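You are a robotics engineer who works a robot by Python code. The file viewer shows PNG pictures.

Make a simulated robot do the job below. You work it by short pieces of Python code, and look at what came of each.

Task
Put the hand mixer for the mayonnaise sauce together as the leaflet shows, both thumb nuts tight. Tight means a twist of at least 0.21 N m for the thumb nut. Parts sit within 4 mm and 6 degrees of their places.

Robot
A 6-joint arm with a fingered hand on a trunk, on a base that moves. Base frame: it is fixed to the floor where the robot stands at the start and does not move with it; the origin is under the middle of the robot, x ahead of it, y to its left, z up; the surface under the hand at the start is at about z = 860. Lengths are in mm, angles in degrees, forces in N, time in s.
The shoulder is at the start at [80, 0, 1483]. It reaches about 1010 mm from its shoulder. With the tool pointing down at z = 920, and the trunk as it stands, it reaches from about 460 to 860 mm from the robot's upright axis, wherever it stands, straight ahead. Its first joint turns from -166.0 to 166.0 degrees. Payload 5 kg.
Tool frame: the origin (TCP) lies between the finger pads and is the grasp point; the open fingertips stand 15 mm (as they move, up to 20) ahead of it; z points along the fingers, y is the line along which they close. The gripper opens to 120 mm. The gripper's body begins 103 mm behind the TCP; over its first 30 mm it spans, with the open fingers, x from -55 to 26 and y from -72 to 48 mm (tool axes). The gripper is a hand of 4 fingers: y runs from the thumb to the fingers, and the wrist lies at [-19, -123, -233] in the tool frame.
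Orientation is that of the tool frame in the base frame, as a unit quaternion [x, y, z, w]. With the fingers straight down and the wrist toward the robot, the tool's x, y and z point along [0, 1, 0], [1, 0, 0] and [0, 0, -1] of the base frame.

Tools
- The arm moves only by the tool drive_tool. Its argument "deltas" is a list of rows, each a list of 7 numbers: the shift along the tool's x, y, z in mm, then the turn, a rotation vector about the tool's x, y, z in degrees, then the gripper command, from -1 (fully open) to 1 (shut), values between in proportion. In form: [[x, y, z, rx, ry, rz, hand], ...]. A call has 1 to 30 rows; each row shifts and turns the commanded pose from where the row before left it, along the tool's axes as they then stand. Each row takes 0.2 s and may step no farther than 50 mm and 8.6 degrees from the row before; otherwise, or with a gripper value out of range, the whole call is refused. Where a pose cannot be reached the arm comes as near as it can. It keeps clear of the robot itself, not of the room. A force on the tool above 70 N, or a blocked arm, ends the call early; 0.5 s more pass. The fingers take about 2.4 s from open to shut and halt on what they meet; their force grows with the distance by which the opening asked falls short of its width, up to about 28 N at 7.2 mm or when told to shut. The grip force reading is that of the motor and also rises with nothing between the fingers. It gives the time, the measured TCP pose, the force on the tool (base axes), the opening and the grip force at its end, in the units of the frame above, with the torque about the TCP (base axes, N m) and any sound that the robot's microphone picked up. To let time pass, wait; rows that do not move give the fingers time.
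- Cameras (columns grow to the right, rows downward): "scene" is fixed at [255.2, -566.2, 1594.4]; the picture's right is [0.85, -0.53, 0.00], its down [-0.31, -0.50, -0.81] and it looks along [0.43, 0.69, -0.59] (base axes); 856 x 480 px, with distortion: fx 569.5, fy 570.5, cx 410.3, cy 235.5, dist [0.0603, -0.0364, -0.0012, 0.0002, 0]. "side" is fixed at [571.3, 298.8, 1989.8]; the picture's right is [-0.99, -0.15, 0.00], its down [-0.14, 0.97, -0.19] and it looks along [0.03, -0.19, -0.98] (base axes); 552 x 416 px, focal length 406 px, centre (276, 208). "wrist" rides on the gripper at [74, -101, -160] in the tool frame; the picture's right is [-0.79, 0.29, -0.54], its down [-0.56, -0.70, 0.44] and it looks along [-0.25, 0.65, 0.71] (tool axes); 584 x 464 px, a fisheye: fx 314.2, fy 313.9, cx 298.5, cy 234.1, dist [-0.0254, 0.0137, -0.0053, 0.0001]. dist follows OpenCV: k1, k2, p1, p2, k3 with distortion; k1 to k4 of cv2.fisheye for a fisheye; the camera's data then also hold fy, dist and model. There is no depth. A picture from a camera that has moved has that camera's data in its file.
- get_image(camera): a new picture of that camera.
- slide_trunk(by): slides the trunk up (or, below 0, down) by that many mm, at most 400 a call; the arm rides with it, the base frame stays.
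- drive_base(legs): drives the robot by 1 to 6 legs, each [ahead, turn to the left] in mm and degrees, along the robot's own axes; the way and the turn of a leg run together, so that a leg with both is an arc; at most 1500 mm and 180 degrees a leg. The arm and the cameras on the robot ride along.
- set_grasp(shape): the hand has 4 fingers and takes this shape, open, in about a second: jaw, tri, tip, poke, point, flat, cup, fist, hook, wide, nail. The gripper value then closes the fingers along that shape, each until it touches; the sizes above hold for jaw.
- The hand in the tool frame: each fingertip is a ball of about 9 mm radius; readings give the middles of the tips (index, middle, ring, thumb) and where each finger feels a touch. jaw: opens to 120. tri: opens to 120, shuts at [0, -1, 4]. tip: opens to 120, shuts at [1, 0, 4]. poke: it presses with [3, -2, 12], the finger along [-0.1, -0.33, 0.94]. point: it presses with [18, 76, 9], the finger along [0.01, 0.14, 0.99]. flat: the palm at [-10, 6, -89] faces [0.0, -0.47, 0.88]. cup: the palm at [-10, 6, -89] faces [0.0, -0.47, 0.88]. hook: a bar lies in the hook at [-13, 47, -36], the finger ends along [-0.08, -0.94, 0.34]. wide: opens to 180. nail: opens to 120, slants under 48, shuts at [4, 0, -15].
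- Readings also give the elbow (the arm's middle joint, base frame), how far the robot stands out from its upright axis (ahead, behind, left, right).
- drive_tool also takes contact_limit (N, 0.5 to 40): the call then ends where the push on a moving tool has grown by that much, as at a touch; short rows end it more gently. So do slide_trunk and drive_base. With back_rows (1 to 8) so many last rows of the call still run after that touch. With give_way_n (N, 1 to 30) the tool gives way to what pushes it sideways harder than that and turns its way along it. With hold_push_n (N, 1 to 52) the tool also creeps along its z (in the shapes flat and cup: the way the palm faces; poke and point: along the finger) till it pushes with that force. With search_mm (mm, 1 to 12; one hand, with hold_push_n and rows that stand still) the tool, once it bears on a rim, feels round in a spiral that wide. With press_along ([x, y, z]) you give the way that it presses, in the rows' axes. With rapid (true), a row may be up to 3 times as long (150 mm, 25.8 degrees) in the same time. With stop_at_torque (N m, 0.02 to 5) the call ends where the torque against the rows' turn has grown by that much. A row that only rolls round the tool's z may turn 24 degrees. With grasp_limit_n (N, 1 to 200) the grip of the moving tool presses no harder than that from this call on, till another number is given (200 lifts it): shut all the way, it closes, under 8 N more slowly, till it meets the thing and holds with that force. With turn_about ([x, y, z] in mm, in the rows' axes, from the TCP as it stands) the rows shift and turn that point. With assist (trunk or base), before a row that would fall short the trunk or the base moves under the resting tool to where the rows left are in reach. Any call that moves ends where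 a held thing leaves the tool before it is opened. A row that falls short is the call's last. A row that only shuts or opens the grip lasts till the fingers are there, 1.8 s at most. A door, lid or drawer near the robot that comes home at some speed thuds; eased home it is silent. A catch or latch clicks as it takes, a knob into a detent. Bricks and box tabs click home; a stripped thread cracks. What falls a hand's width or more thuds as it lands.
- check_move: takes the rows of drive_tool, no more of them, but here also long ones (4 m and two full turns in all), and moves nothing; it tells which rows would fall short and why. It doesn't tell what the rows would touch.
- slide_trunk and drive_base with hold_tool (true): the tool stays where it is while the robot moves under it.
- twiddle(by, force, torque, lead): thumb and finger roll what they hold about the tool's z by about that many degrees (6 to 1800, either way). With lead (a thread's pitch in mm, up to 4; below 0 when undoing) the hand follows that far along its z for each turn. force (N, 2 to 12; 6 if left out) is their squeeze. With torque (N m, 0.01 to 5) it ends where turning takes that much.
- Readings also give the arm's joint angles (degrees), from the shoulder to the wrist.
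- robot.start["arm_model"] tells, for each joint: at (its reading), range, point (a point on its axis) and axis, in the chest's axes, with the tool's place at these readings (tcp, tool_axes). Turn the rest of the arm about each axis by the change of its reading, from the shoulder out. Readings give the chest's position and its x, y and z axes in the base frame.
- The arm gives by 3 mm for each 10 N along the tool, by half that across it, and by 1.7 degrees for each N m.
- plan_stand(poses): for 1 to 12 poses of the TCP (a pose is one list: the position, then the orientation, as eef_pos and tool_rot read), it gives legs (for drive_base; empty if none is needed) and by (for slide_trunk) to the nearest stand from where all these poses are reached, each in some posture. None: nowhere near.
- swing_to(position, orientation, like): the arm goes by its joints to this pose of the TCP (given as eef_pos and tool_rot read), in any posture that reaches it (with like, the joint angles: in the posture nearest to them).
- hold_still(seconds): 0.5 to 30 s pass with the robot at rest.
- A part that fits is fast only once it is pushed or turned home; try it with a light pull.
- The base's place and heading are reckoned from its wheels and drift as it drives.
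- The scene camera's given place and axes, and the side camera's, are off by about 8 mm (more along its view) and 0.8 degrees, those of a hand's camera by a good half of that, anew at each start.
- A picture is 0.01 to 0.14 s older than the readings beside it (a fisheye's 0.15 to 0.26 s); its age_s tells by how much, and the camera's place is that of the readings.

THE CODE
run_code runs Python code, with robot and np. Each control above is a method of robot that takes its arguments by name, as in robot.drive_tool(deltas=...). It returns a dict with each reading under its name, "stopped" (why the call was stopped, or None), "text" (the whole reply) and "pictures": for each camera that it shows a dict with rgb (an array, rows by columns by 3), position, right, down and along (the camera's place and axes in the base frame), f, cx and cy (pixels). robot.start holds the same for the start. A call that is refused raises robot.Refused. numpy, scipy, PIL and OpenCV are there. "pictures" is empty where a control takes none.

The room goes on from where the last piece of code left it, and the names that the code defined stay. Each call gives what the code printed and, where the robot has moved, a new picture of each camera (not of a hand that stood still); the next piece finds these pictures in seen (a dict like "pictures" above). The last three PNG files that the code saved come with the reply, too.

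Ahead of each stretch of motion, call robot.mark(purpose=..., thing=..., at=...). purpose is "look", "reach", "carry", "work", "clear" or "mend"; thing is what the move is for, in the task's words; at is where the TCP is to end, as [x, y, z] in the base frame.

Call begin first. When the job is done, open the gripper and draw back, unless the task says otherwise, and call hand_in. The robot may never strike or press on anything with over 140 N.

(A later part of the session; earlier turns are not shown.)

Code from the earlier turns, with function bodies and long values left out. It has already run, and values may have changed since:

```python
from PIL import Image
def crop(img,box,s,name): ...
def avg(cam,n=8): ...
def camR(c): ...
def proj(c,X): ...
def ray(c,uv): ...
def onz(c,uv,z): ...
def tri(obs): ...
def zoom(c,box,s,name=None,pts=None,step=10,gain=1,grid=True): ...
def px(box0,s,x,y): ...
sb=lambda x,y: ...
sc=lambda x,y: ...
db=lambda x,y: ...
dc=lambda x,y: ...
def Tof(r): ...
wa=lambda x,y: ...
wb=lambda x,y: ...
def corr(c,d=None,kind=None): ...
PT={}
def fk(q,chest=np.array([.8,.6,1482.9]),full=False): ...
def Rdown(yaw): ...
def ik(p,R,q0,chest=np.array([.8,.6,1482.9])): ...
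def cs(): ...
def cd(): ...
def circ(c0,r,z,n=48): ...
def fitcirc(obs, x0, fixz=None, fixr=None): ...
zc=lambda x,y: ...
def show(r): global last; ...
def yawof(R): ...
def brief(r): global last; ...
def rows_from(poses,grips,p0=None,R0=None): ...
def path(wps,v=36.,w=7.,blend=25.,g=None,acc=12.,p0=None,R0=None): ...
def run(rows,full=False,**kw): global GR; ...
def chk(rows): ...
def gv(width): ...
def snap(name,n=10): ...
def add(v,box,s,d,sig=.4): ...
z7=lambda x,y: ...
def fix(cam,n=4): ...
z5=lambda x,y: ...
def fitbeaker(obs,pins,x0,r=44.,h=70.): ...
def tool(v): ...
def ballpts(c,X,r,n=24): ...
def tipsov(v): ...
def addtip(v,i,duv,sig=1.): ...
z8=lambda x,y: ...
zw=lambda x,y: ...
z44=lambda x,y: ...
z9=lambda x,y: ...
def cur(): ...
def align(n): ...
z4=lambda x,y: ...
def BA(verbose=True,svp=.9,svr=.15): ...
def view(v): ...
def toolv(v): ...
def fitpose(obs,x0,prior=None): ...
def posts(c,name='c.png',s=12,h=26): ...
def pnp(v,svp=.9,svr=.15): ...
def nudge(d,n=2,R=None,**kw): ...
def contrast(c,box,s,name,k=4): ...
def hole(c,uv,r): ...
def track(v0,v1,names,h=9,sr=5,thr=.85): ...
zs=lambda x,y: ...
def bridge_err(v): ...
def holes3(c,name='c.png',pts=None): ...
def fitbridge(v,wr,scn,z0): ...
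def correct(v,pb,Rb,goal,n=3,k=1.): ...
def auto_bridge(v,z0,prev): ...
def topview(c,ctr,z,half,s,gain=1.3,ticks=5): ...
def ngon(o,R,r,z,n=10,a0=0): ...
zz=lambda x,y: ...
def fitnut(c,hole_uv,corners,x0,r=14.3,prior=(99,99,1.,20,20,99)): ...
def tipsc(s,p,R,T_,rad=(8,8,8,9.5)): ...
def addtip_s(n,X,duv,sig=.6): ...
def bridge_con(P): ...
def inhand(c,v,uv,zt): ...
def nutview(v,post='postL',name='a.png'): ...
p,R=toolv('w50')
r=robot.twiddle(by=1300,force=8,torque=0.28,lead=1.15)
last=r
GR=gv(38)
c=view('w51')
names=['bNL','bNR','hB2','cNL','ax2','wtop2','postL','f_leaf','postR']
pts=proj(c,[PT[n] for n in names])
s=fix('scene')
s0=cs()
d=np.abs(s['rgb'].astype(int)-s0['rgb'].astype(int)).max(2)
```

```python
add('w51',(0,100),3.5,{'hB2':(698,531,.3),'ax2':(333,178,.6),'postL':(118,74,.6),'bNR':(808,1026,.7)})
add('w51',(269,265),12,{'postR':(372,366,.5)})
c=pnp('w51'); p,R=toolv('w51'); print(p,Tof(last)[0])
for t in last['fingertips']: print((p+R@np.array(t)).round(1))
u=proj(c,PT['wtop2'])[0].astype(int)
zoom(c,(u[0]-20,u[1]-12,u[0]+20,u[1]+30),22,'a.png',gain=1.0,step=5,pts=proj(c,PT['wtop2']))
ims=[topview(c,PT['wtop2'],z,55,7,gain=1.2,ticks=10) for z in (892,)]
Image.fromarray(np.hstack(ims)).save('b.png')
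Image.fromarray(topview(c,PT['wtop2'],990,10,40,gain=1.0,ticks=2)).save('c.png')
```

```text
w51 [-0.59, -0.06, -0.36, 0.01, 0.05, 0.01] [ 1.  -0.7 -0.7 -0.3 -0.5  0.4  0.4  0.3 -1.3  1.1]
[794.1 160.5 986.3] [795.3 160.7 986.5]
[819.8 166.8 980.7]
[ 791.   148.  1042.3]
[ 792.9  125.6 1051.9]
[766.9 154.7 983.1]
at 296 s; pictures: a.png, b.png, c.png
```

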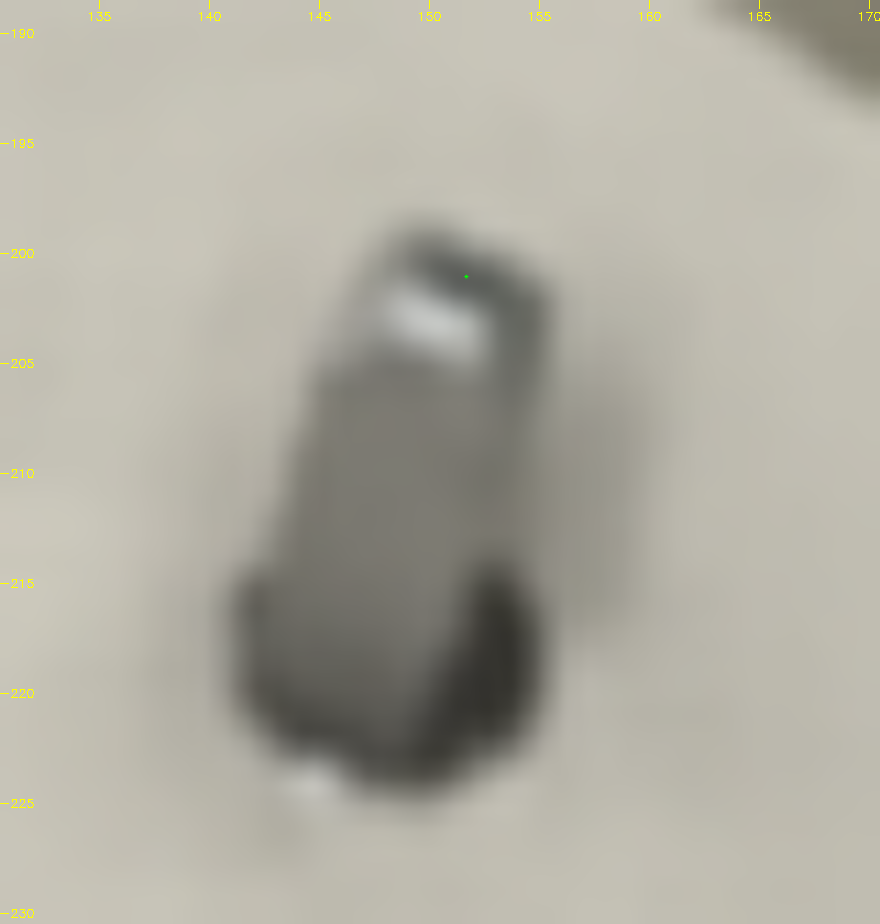

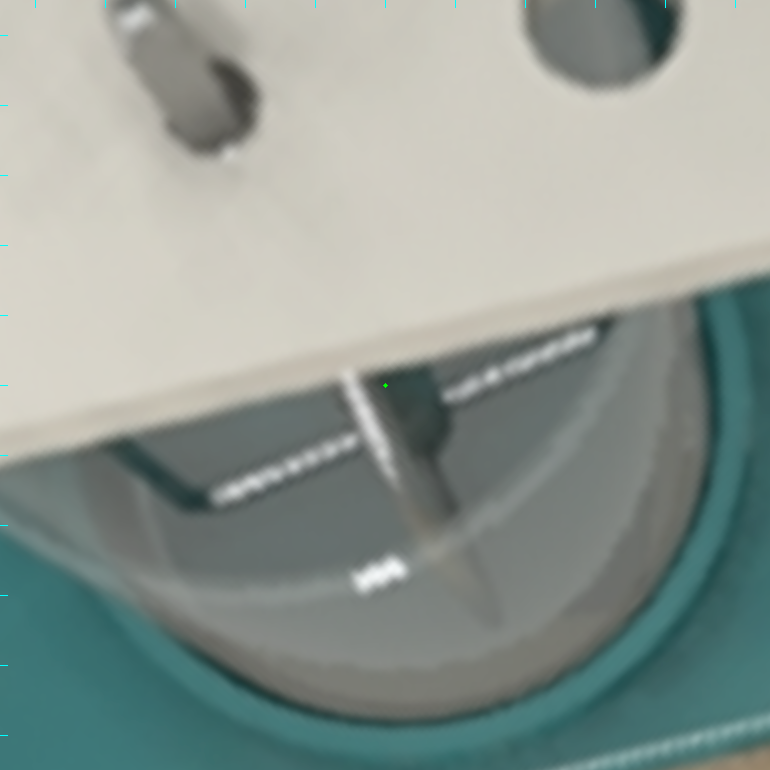

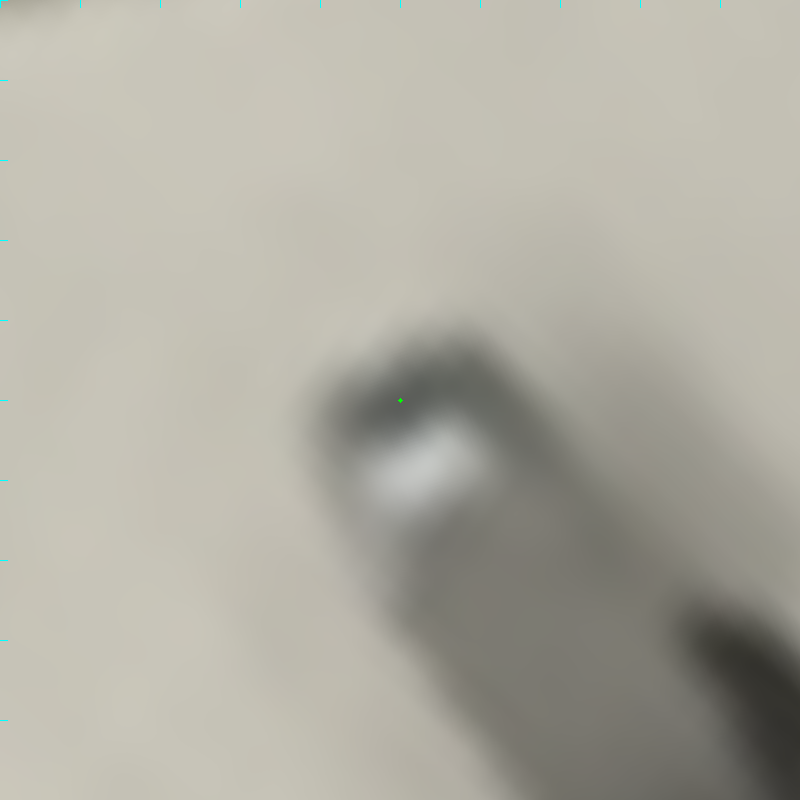

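```python
Image.fromarray(topview(c,PT['postR'],984.7,20,20,gain=2.2)).save('a.png')
d=fix('side'); s=fix('scene')
E=np.array([[756,86,868],[903,116,1122.]]); edge=[E[0]+(E[1]-E[0])*t for t in np.linspace(0,1,13)]
zoom(d,(130,150,260,260),8,'b.png',pts=proj(d,edge),gain=1.3)
zoom(s,(410,110,550,260),6,'c.png',pts=proj(s,edge),gain=1.5)
for z in (1030,1060,1090,1120): print(z,onz(d,np.array([168.,197]),z),E[0]+(E[1]-E[0])*(z-868)/254)
```

```text
1030 [ 860.2  128.3 1030. ] [ 849.8  105.1 1030. ]
1060 [ 851.5  133.5 1060. ] [ 867.1  108.7 1060. ]
1090 [ 842.7  138.8 1090. ] [ 884.5  112.2 1090. ]
1120 [ 833.9  144.  1120. ] [ 901.8  115.8 1120. ]
at 296 s; pictures: a.png, b.png, c.png
```

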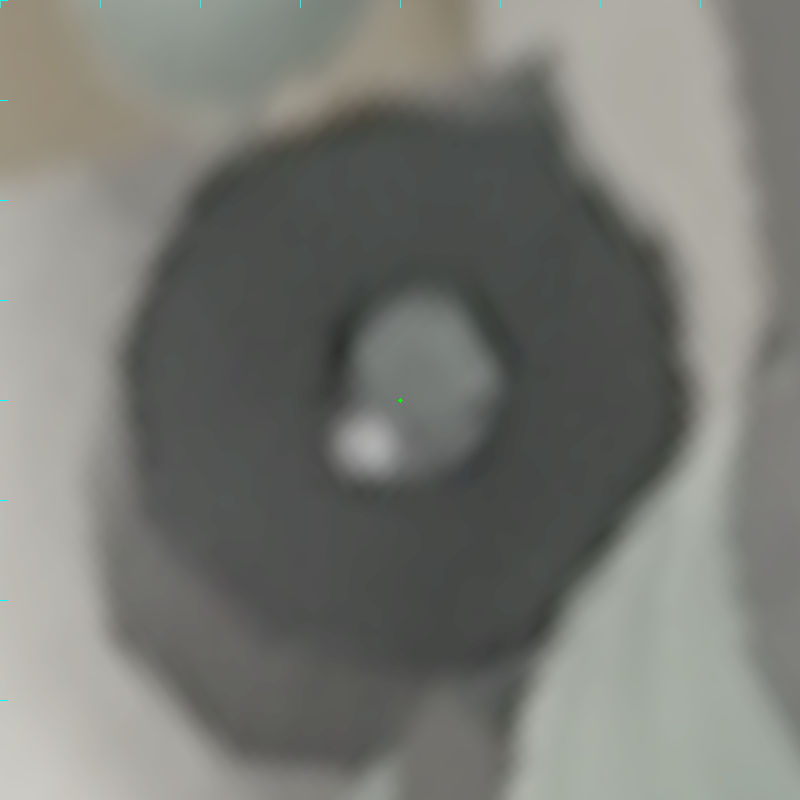

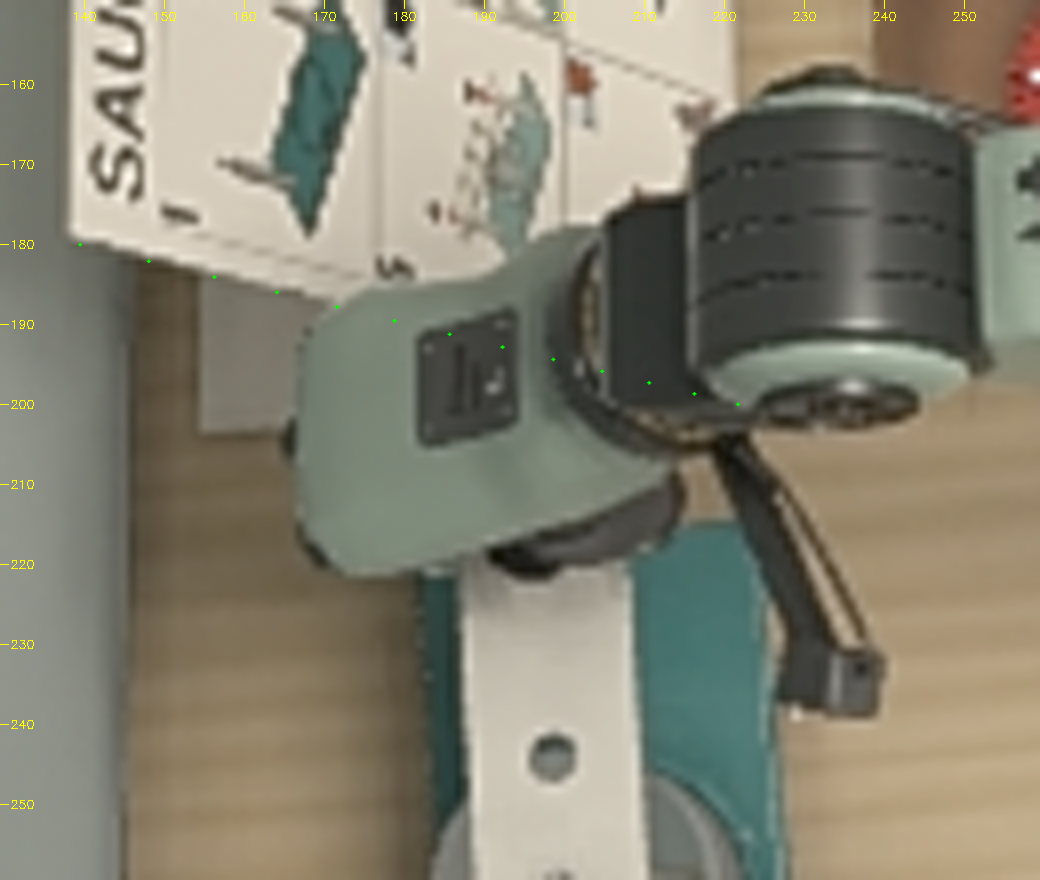

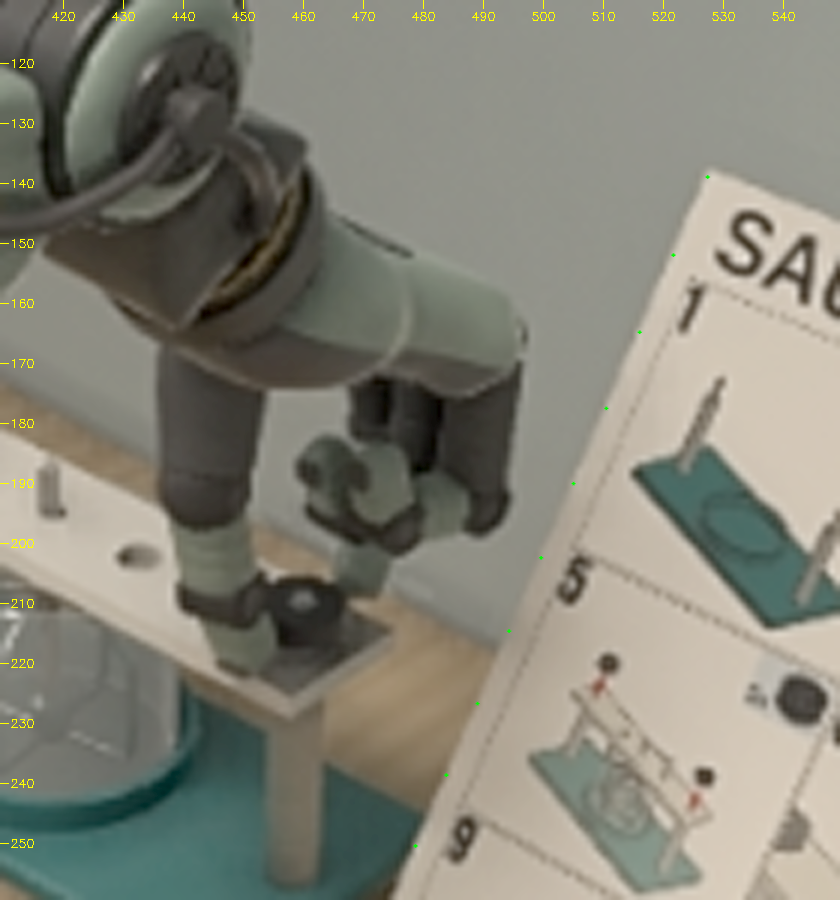

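```python
robot.mark(purpose='work',thing='thumb nut',at=[794,160,988])
r=run([[0,0,-.8,0,0,-7,GR],[0,0,-.7,0,0,-7,gv(34)],[0,0,0,0,0,0,1],[0,0,0,0,0,0,1]],grasp_limit_n=18)
print(last['touch'])
r=run([[0,0,0,0,0,1.5,1]]*15,stop_at_torque=0.25,full=True)
r2=robot.hold_still(seconds=0.5); print(r2['ft_torque'],r2['touch'],r2['contact_force'])
snap('w52'); nutview('w52','postR');
```

```text
t 297.3 pos [794.8 160.7 987.8] yaw 26.6 tilt [-0.1  0.7] F [-3.4, -1.7, 0.4] T [0.02, 0.02, 0.06] w 29.9 gf 18.1 stop None
[[1.1, 12.0, 3.7], None, None, [0.4, -15.4, 2.6]]
clock: 300.4
eef_pos: [794.3, 160.9, 988.0]
tool_rot: [0.614, 0.789, 0.006, -0.004]
contact_force: [-1.0, 1.6, -0.5]
ft_torque: [0.02, -0.01, 0.27]
gripper_width: 28.4
grip_force: 18.6
shape: tip
fingertips: [[1.6, 18.8, 2.9], [-10.9, -2.9, -68.3], [-32.7, -5.2, -78.2], [-1.5, -22.9, 2.9]]
touch: [[-0.9, 12.4, 3.3], -, -, [-0.3, -16.0, 2.3]]
joint angles: [-10.2, 36.0, 0.0, 67.9, 3.3, -66.7, -4.0]
elbow: [348.8, 46.2, 1175.9]
joints allow a turn about the tool's z of: [80.0, -60.0]
trunk travel left (down, up): [-762.0, 78.0]
robot x, y, heading: [0.1, 0.4, 0.1]
stands out: [851.0, 296.0, 338.0, 338.0]
chest position: [-0.8, -0.2, 1481.5]
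chest axes: [[1.0, -0.0002, 0.0], [0.0002, 1.0, -0.0001], [0.0, 0.0001, 1.0]]
stopped in row 10: the torque grew by the amount asked; the commanded pose is now the measured one
  yaw 14.22 z-axis [0.001, 0.014, -1.0]
[0.01, 0.0, 0.31] [[-0.4, 13.0, 2.5], None, None, [-0.4, -16.3, 3.0]] [-1.2, -0.2, -0.8]
at 301 s; pictures: scene, wrist, side, a.png
```

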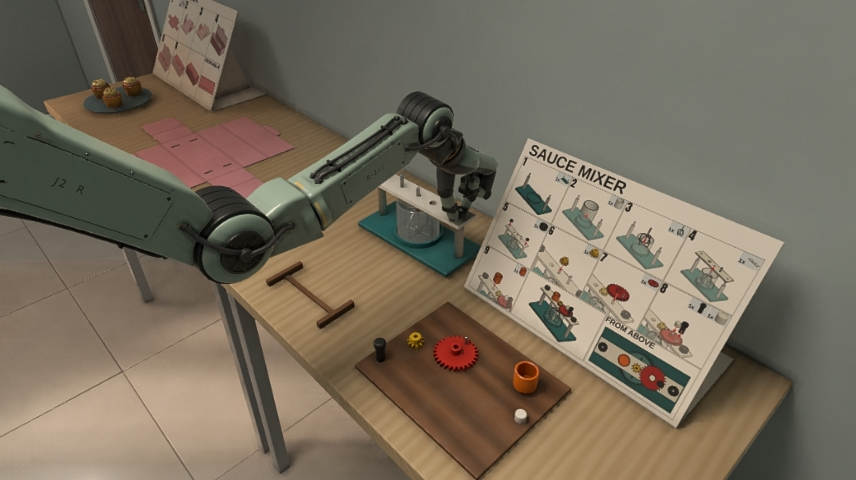

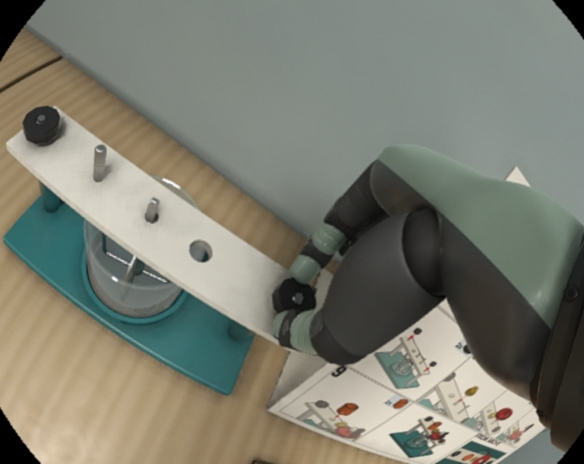

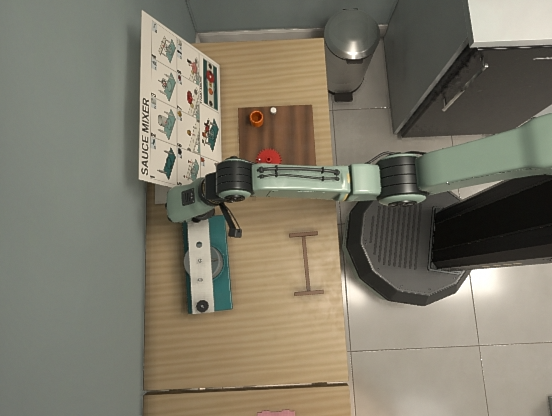

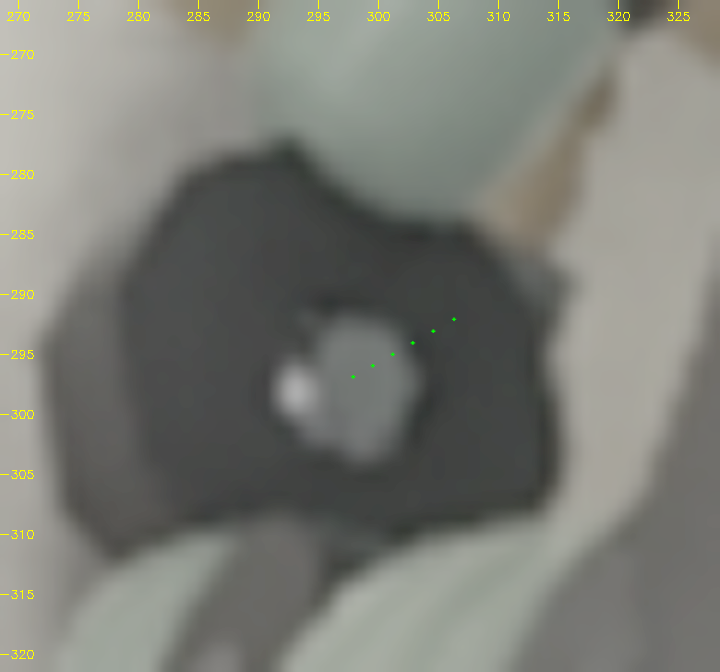

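```python
last=r2
robot.mark(purpose='clear',thing='thumb nut',at=[794,160,1012])
r=run([[0,0,0,0,0,0,gv(40)],[0,0,0,0,0,0,gv(40)]])
robot.mark(purpose='reach',thing='pinion',at=[600,9,888])
p0,R0=Tof(last)
rows=path([(p0+[-2,0,35],18,gv(40)),((740,125,1020),22,gv(38)),((610,15,945),25,gv(36)),((599.7,9,910),25,gv(36))],v=36,acc=8,blend=22)
print(len(rows)); chk(rows)
r=run(rows)
snap('w53'); c=view('w53')
names=['pinion','gear','crank','knob','tNL','tFL','bNR','f_leaf','cup','cap']
pts=proj(c,[PT[n] for n in names]); print(dict(zip(names,pts.round(1).tolist())))
Image.fromarray(zoom(c,(100,100,450,464),3,pts=pts,gain=1.3,step=20)).save('b.png')
u=proj(c,PT['pinion'])[0].astype(int)
zoom(c,(u[0]-40,u[1]-35,u[0]+35,u[1]+35),13,'a.png',pts=pts,gain=1.3);print(u)
```

```text
t 302.6 pos [794.7 160.4 987.2] yaw 13.6 tilt [0.1 0.9] F [0.1, -0.1, 0.7] T [0.01, 0.03, 0.03] w 39.6 gf 0.2 stop None
13
every row is in reach
fingertips at the last pose, as now bent (base frame): [[627.0, 20.0, 906.0], [602.0, -4.0, 970.0], [608.0, -25.0, 978.0], [574.0, -6.0, 907.0]]
t 305.6 pos [600.    7.8 911.3] yaw 25.2 tilt [ 0.1 -0.1] F [0.1, -0.2, 0.3] T [0.01, 0.0, 0.03] w 37.5 gf 0.1 stop None
{'pinion': [278.3, 303.8], 'gear': [354.1, 327.9], 'crank': [366.6, 305.0], 'knob': [218.1, 351.2], 'tNL': [138.2, 381.7], 'tFL': [302.6, 204.3], 'bNR': [291.4, 146.6], 'f_leaf': [320.5, 171.7], 'cup': [455.8, 372.0], 'cap': [435.5, 430.2]}
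[278 303]
at 306 s; pictures: scene, wrist, side, b.png, a.png
```

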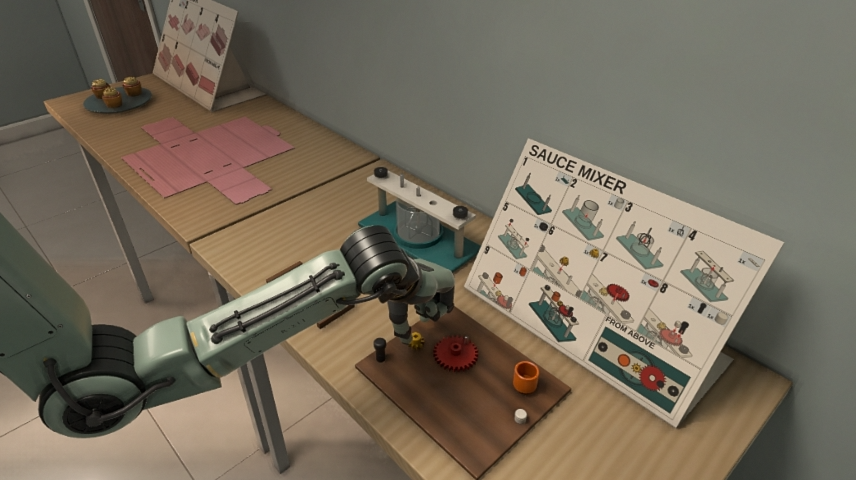

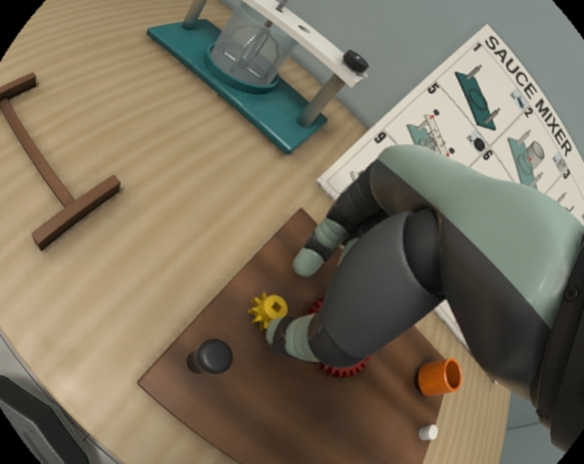

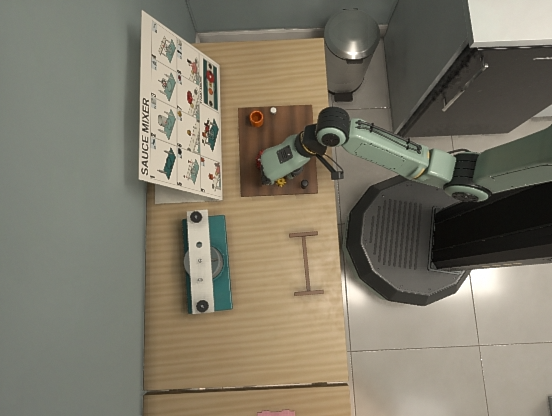

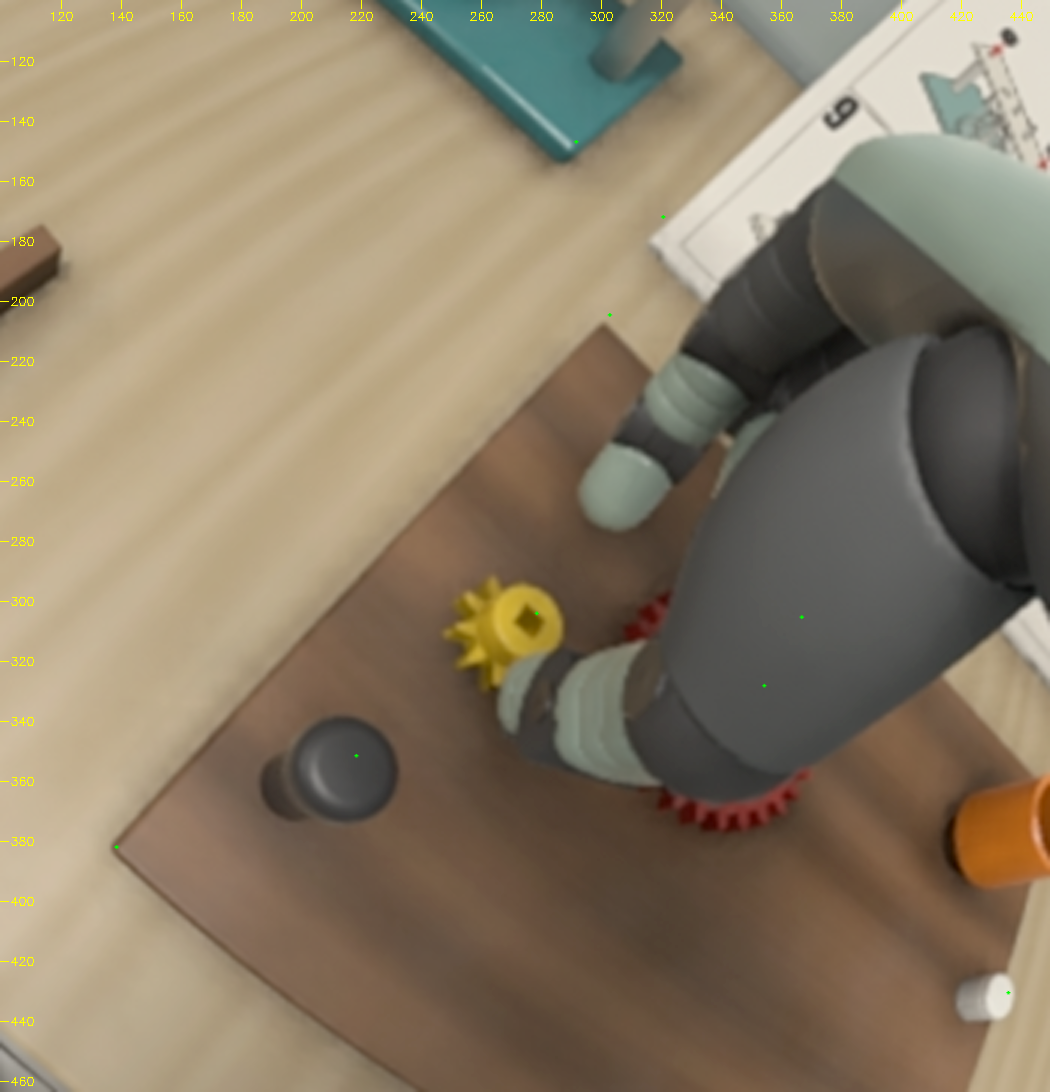

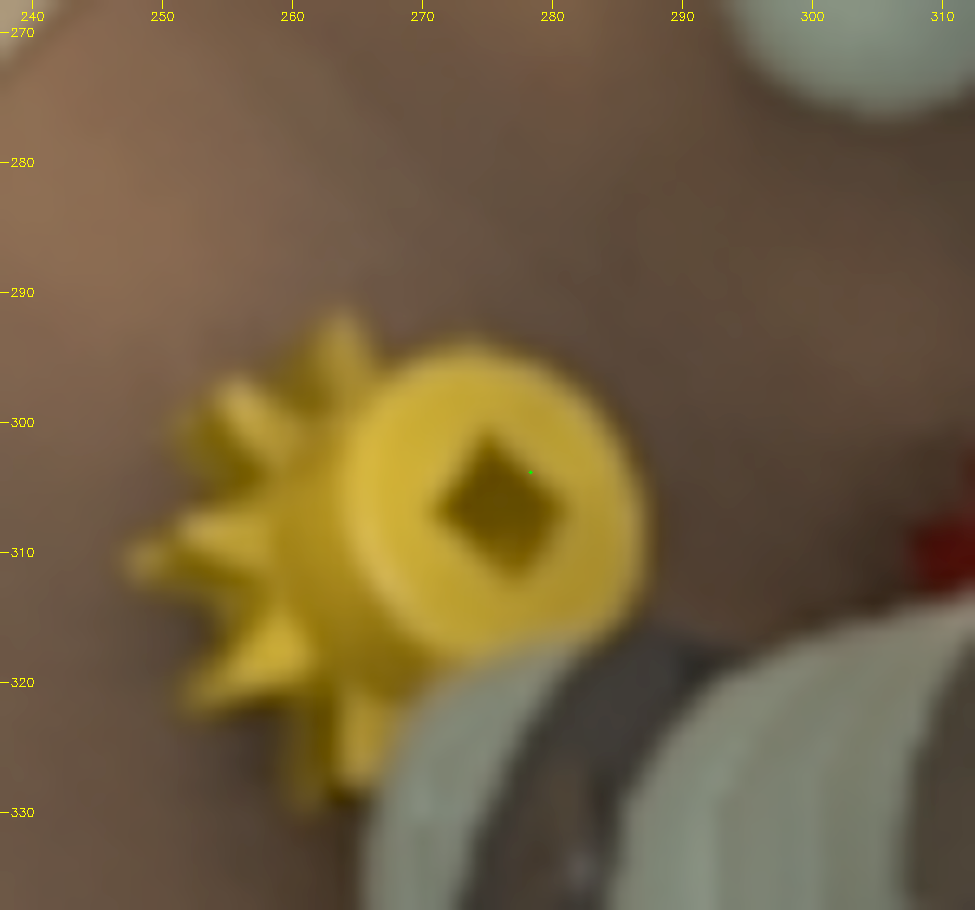

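```python
B=(238,268)
add('w53',B,13,{'pinion':(501,509,.3)})
add('w53',(100,100),3,{'knob':(349,769,.7),'tNL':(113,849,.7),'tFL':(604,323,.7),'bNR':(568,151,.8),'cap':(1000,996,.6)})
BA(['pinion','knob','gear','crank','cap','cup','tNL','tFL'])
c=view('w53'); p,R=toolv('w53'); print(p,Tof(last)[0],(PT['pinion']-p)@R)
sq=[onz(c,px(B,13,*q),PT['pinion'][2]) for q in [(487,428),(570,512),(517,586),(430,512)]]
for i in range(4):
    d=sq[(i+1)%4]-sq[i]; print(np.linalg.norm(d).round(1),np.degrees(np.arctan2(d[1],d[0]))%90)
def ring(P,r,z,n=24,a0=0): return np.array([[P[0]+r*np.cos(a),P[1]+r*np.sin(a),z] for a in np.radians(a0)+np.arange(n)*2*np.pi/n])
P=PT['pinion']
zoom(c,(238,268,313,338),13,'a.png',pts=proj(c,np.vstack([ring(P,9.5,P[2]),ring(P,9.5,P[2]-10)[6:16],ring(P,15,P[2]-10,12,13),ring(P,15,P[2]-18,12,13)[2:8]])),gain=1.3)
c5=view('w45'); u=proj(c5,P)[0].astype(int)
zoom(c5,(u[0]-25,u[1]-15,u[0]+20,u[1]+30),20,'b.png',pts=proj(c5,np.vstack([ring(P,9.5,P[2]),ring(P,9.5,P[2]-10)[11:22],ring(P,15,P[2]-10,12,13),ring(P,15,P[2]-18,12,13)[5:11]])),gain=1.3);
```

```text
wrist [1.6, 2.19, -2.48, -0.05, 0.18, -0.09]
cap [ 652.3 -199.   881.4] [0.7 0.7 0.9]
crank [668.1 -41.8 890.2] [0.7 0.6 0.8]
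cup [ 694.3 -159.1  910.6] [0.8 0.7 1. ]
gear [642.8 -47.  887.6] [0.6 0.5 0.7]
knob [533.3  11.7 908.8] [0.5 0.5 0.7]
pinion [599.6   8.8 885.9] [0.5 0.5 0.7]
tFL [705.   65.8 866.6] [0.6 0.6 0.7]
tNL [491.1  22.9 866.4] [0.5 0.6 0.7]
scene rms 0.20 [0] [('ring', [-0.8, -0.1])]
side rms 0.39 [0] [('postL', [-1.1, 0.2]), ('postR', [-1.1, -0.7])]
w37 rms 1.01 [0.58, 0.6, -0.74, 0.05, 0.01, -0.05] [('cNL', [2.7, -1.7])]
w42 rms 0.60 [1.84, 1.9, 0.87, -0.11, -0.03, 0.03] [('cNL', [0.3, 1.3])]
[601.1   8.6 913.1] [600.    7.8 911.3] [ 0.8 -1.4 27.2]
6.7 9.153396491307461
5.9 11.951127498607036
6.4 14.60466179257692
6.6 14.15503920148277
at 306 s; pictures: a.png, b.png
```

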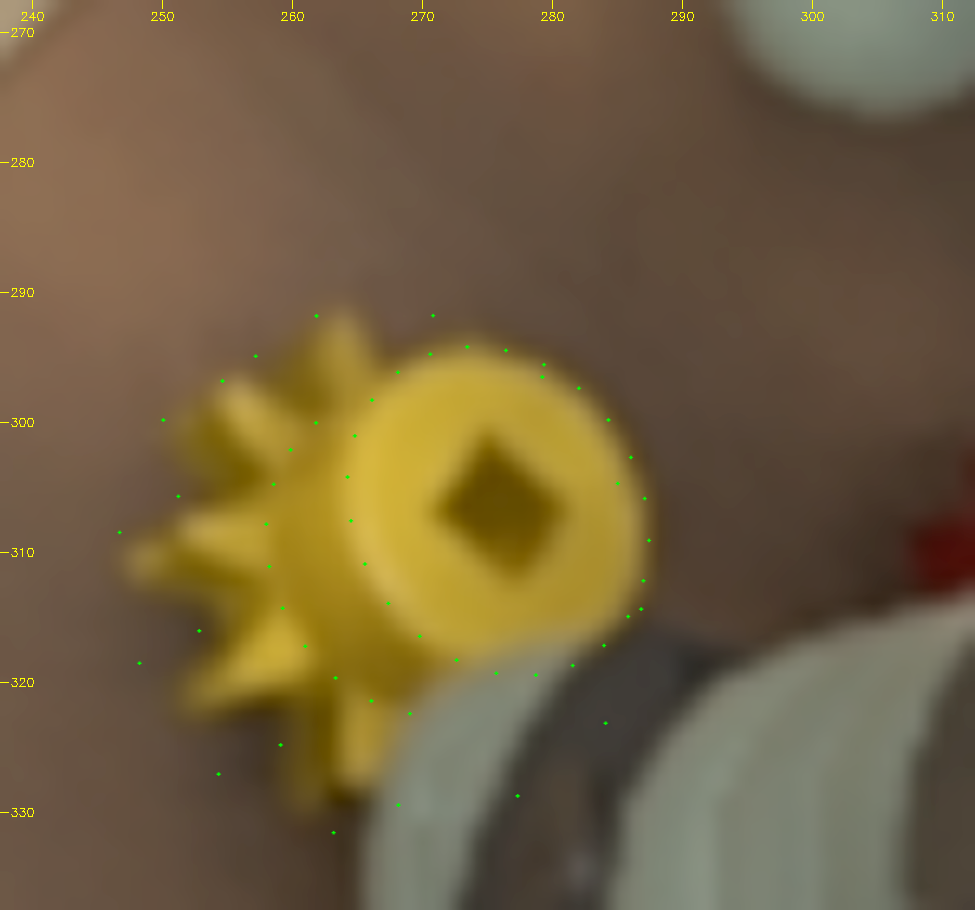

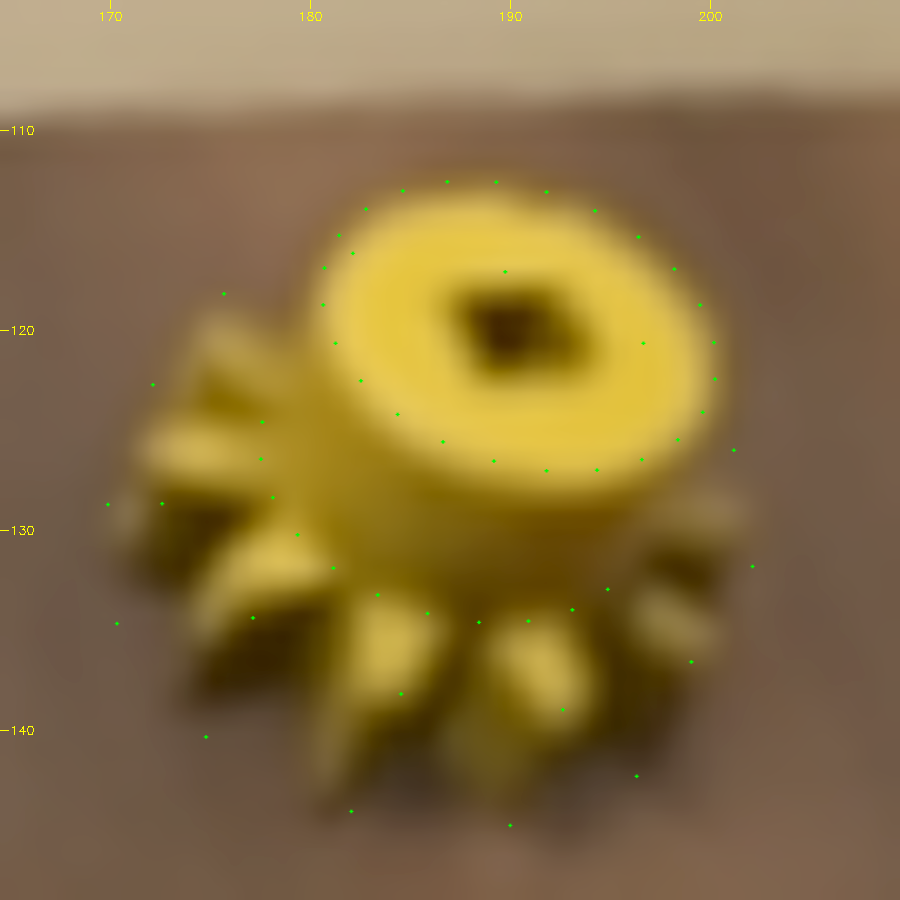

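```python
P=PT['pinion']
for q in [(343,315),(232,380),(180,528),(355,785)]:
    X=onz(c,px(B,13,*q),P[2]-10)-P; print(np.hypot(X[0],X[1]).round(1),np.degrees(np.arctan2(X[1],X[0])).round(1))
for q in [(125,563),(185,705),(178,420),(305,808)]:
    X=onz(c,px(B,13,*q),P[2]-18)-P; print('low',np.hypot(X[0],X[1]).round(1),np.degrees(np.arctan2(X[1],X[0])).round(1))
Image.fromarray(np.hstack([topview(c,P,P[2]-10,20,15),topview(view('w45'),P,P[2]-10,20,15)])).save('a.png')
G=PT['gear']
Image.fromarray(topview(view('w45'),G,875,45,11)).save('b.png')
u=proj(c5,G)[0].astype(int)
zoom(c5,(u[0]-52,u[1]-30,u[0]+38,u[1]+55),11,'c.png',pts=proj(c5,np.vstack([ring(G,8,G[2]),ring(G,8,G[2]-12)[11:22],ring(G,36,G[2]-12,30,13),ring(G,36,G[2]-20,30,13)[14:26]])),gain=1.3);
```

```text
14.7 66.2
14.6 101.1
14.8 140.1
14.6 -147.8
low 14.6 140.0
low 13.6 176.4
low 14.3 100.3
low 14.0 -144.8
at 306 s; pictures: a.png, b.png, c.png
```

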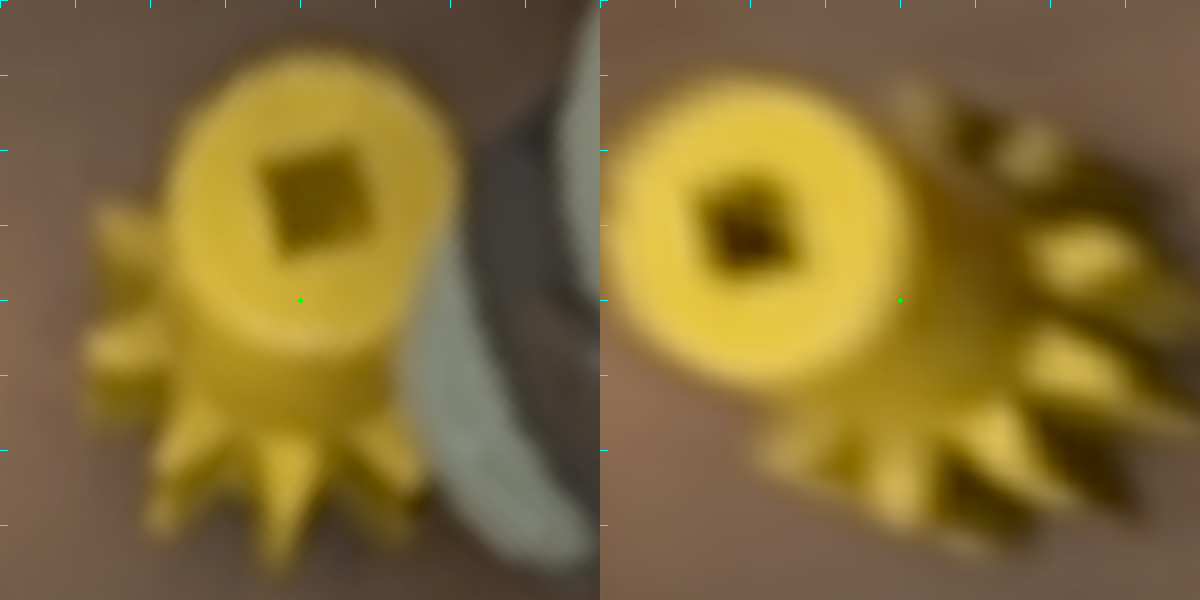

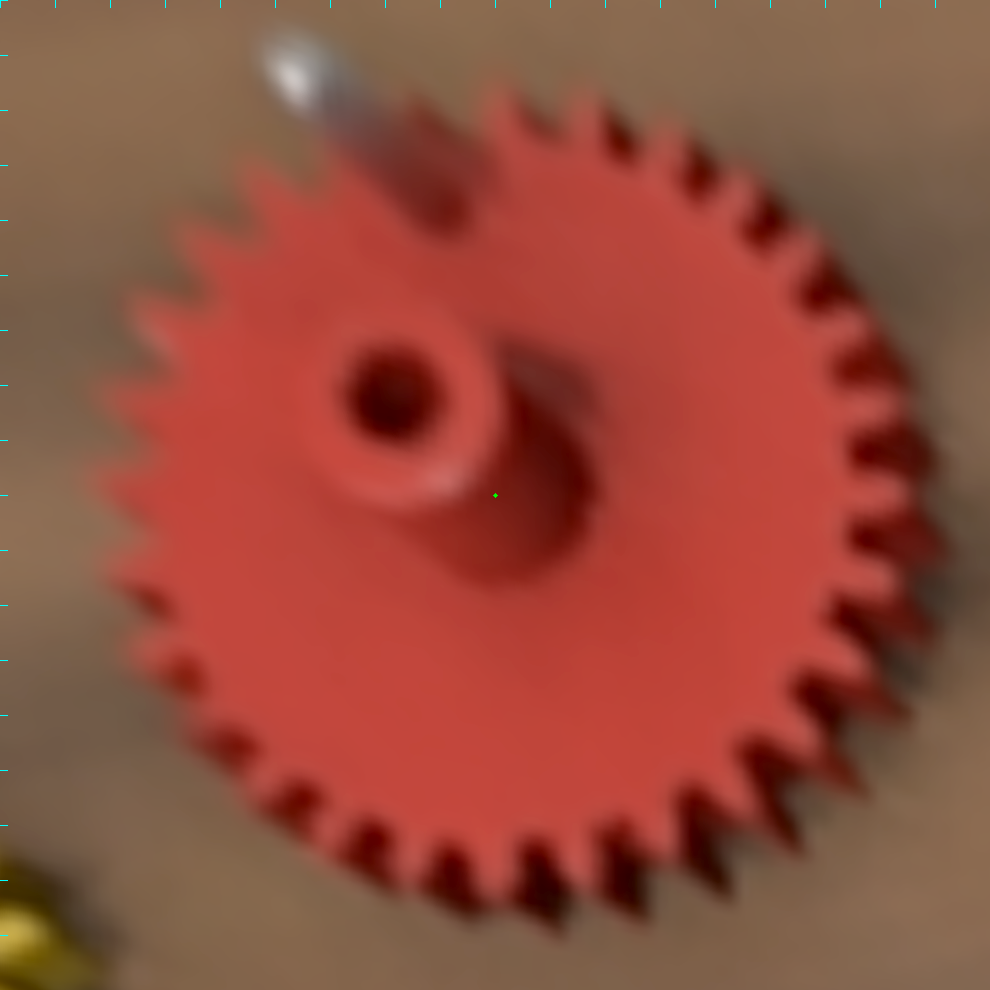

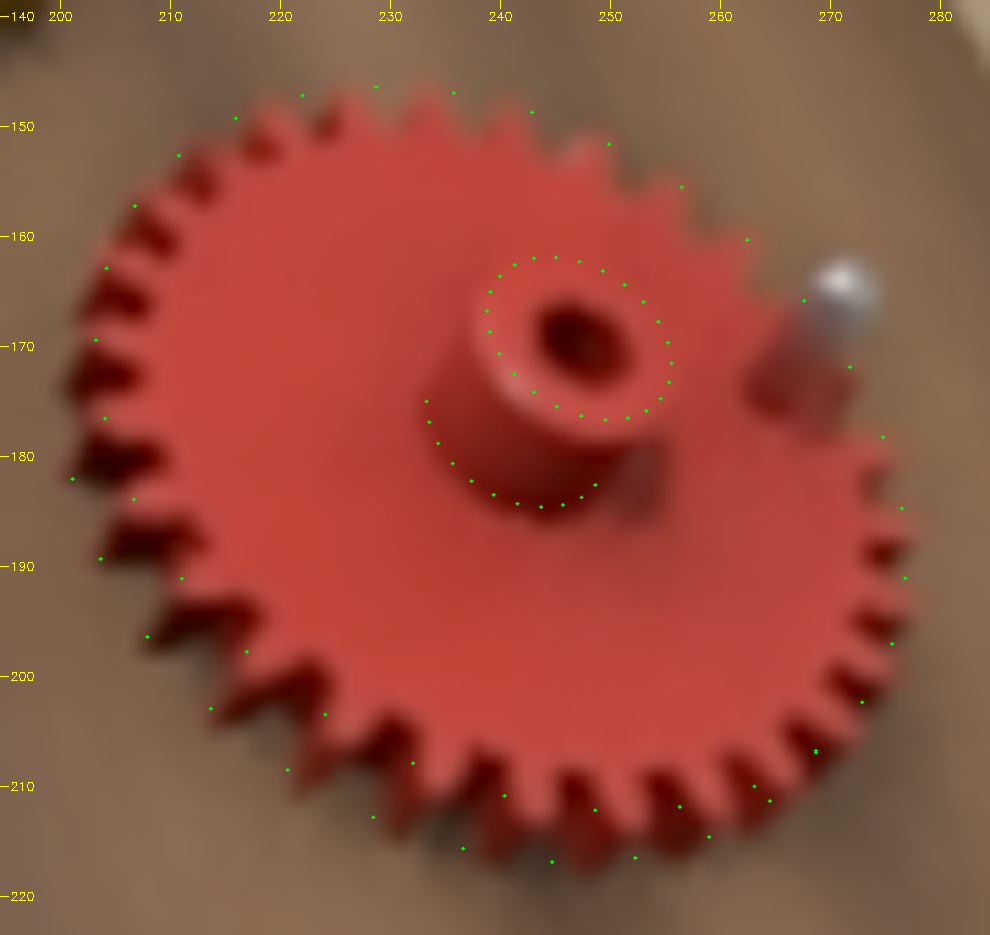

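```python
p0,R0=Tof(last); dlt=np.array([-1.4,-.3,-25.2])
rows=path([(p0+dlt,14.1,gv(32))],v=8,acc=3,blend=6,w=3)
r=run(rows,contact_limit=3)
snap('w54'); track('w53','w54',['pinion','knob','tNL','tFL','bNR','cap'],h=8,sr=6)
c=view('w54'); p,R=toolv('w54'); print(p,Tof(last)[0],(PT['pinion']-p)@R,last['fingertips'])
zoom(c,(255,255,335,335),12,'a.png',pts=proj(c,ring(P,9.5,P[2])),gain=1.3);
```

```text
t 307.3 pos [597.3   7.6 885.3] yaw 14.3 tilt [-0.3  0.2] F [0.2, -0.8, -0.6] T [0.0, -0.02, 0.01] w 33.7 gf 0.1 stop None
pinion 0.91 [-1.5  1.2]; knob 0.98 [-2.5  1.5]; tNL 0.99 [-3.8 -0.5]; tFL 0.99 [-0.8  0.8]; bNR 0.93 [0.  0.8]; cap 0.98 [-1.   2.5]; 
w54 [1.08, 0.74, 1.05, -0.19, 0.05, 0.36] [-0.5 -0.5 -1.2 -1.3  1.8  2.2  0.7  0.1 -0.2 -0.5 -0.5 -0.4]
[598.8   7.7 886. ] [597.3   7.6 885.3] [0.9 1.  0.1] [[0.4, 25.9, 4.2], [-10.9, -4.6, -55.9], [-33.0, -8.2, -65.9], [-0.3, -26.2, 2.9]]
at 307 s; pictures: scene, wrist, side, a.png
```

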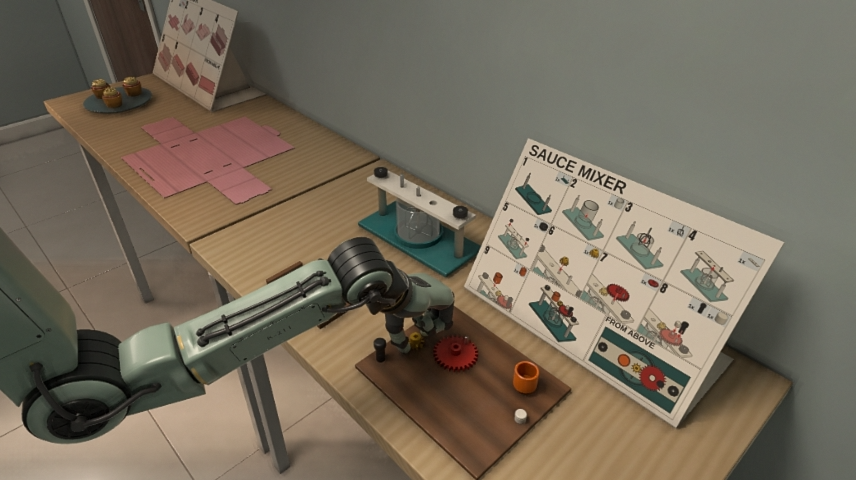

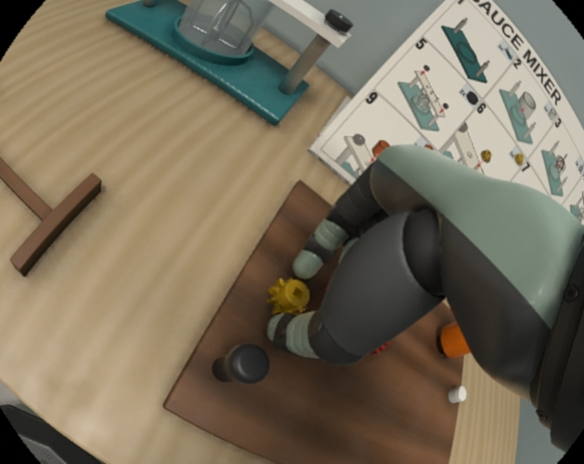

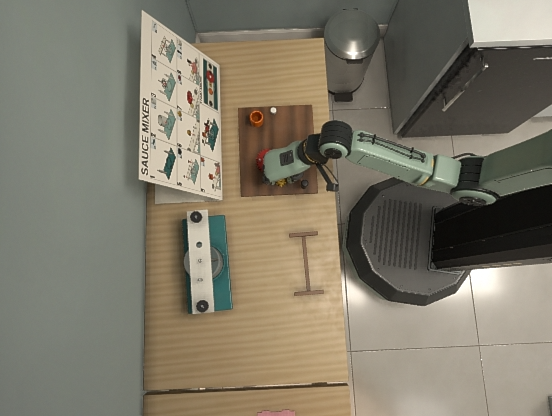

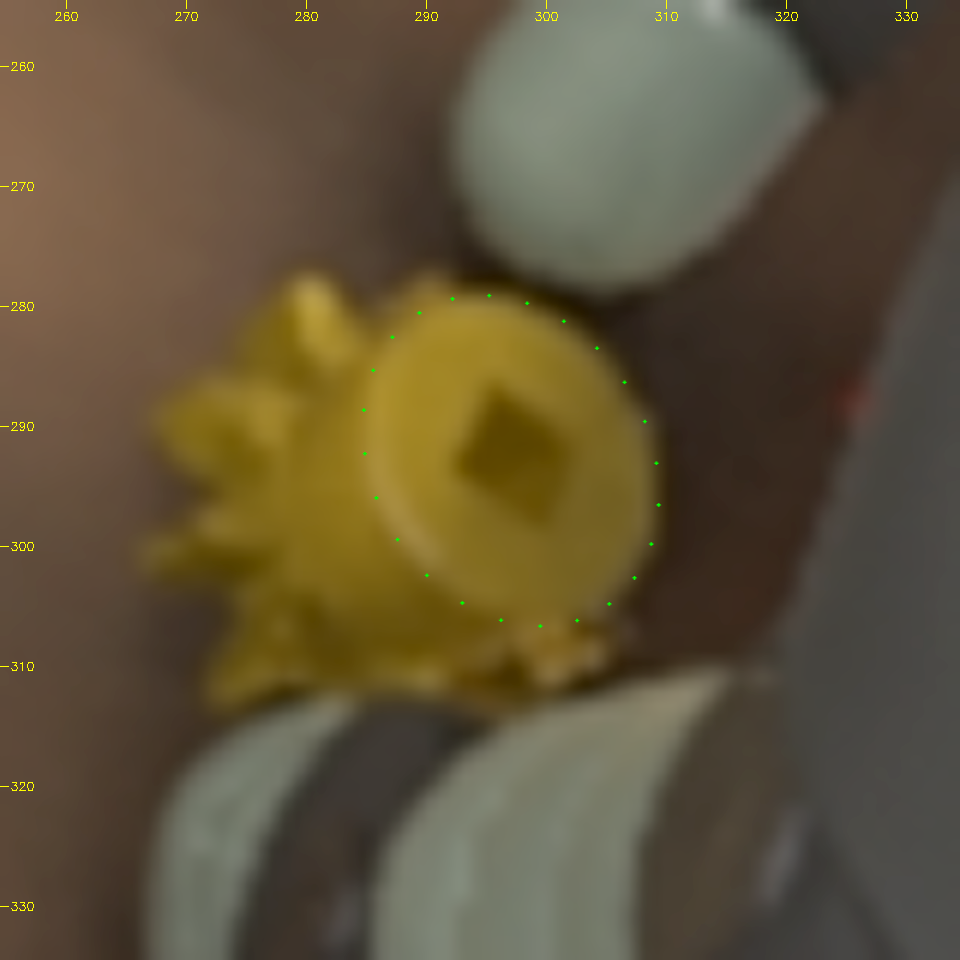

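```python
r=run([[0,0,0,0,0,0,1]]*4,grasp_limit_n=6,full=True)
snap('w55'); track('w54','w55',['knob','tNL','tFL','bNR','cap'],h=8,sr=6)
c=view('w55'); p,R=toolv('w55'); print(p,Tof(last)[0],(PT['pinion']-p)@R)
zoom(c,(255,255,335,335),12,'a.png',pts=proj(c,ring(P,9.5,P[2])),gain=1.3);
```

```text
clock: 309.2
eef_pos: [597.2, 7.6, 885.2]
tool_rot: [0.613, 0.79, 0.001, -0.001]
contact_force: [1.3, 0.4, 0.8]
mean force: [0.14, -0.01, 0.81]
ft_torque: [0.02, -0.03, -0.04]
gripper_width: 18.0
grip_force: 5.8
shape: tip
fingertips: [[1.8, 15.3, 4.7], [-11.1, -3.5, -66.7], [-32.5, -6.7, -74.6], [0.5, -17.9, 2.9]]
touch: [[1.0, 11.6, 7.3], -, -, [0.3, -12.3, 5.0]]
joint angles: [6.1, 4.0, 0.0, 99.2, 13.3, -68.6, -21.4]
elbow: [147.7, -5.6, 1079.1]
joints allow a turn about the tool's z of: [130.0, -160.0]
trunk travel left (down, up): [-762.0, 78.0]
robot x, y, heading: [0.1, 0.4, 0.1]
stands out: [654.0, 296.0, 338.0, 338.0]
chest position: [-0.9, -0.3, 1481.5]
chest axes: [[1.0, 0.0, 0.0001], [0.0, 1.0, 0.0], [-0.0001, 0.0, 1.0]]
  yaw 14.38 z-axis [-0.0, 0.003, -1.0]
knob 0.99 [-1.   1.2]; tNL 1.00 [-2.2  0.5]; tFL 1.00 [-1.2 -1.5]; bNR 0.96 [-1.5 -1.8]; cap 0.99 [ 0.2 -0.5]; 
w55 [-0.06, 0.81, 2.45, 0.18, -0.15, -0.09] [-1.3 -1.7  1.   1.4  0.5  0.4  0.7  0.4 -0.4  0.3]
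[598.6   7.  884.8] [597.2   7.6 885.2] [ 1.5  1.4 -1. ]
at 309 s; pictures: scene, wrist, side, a.png
```

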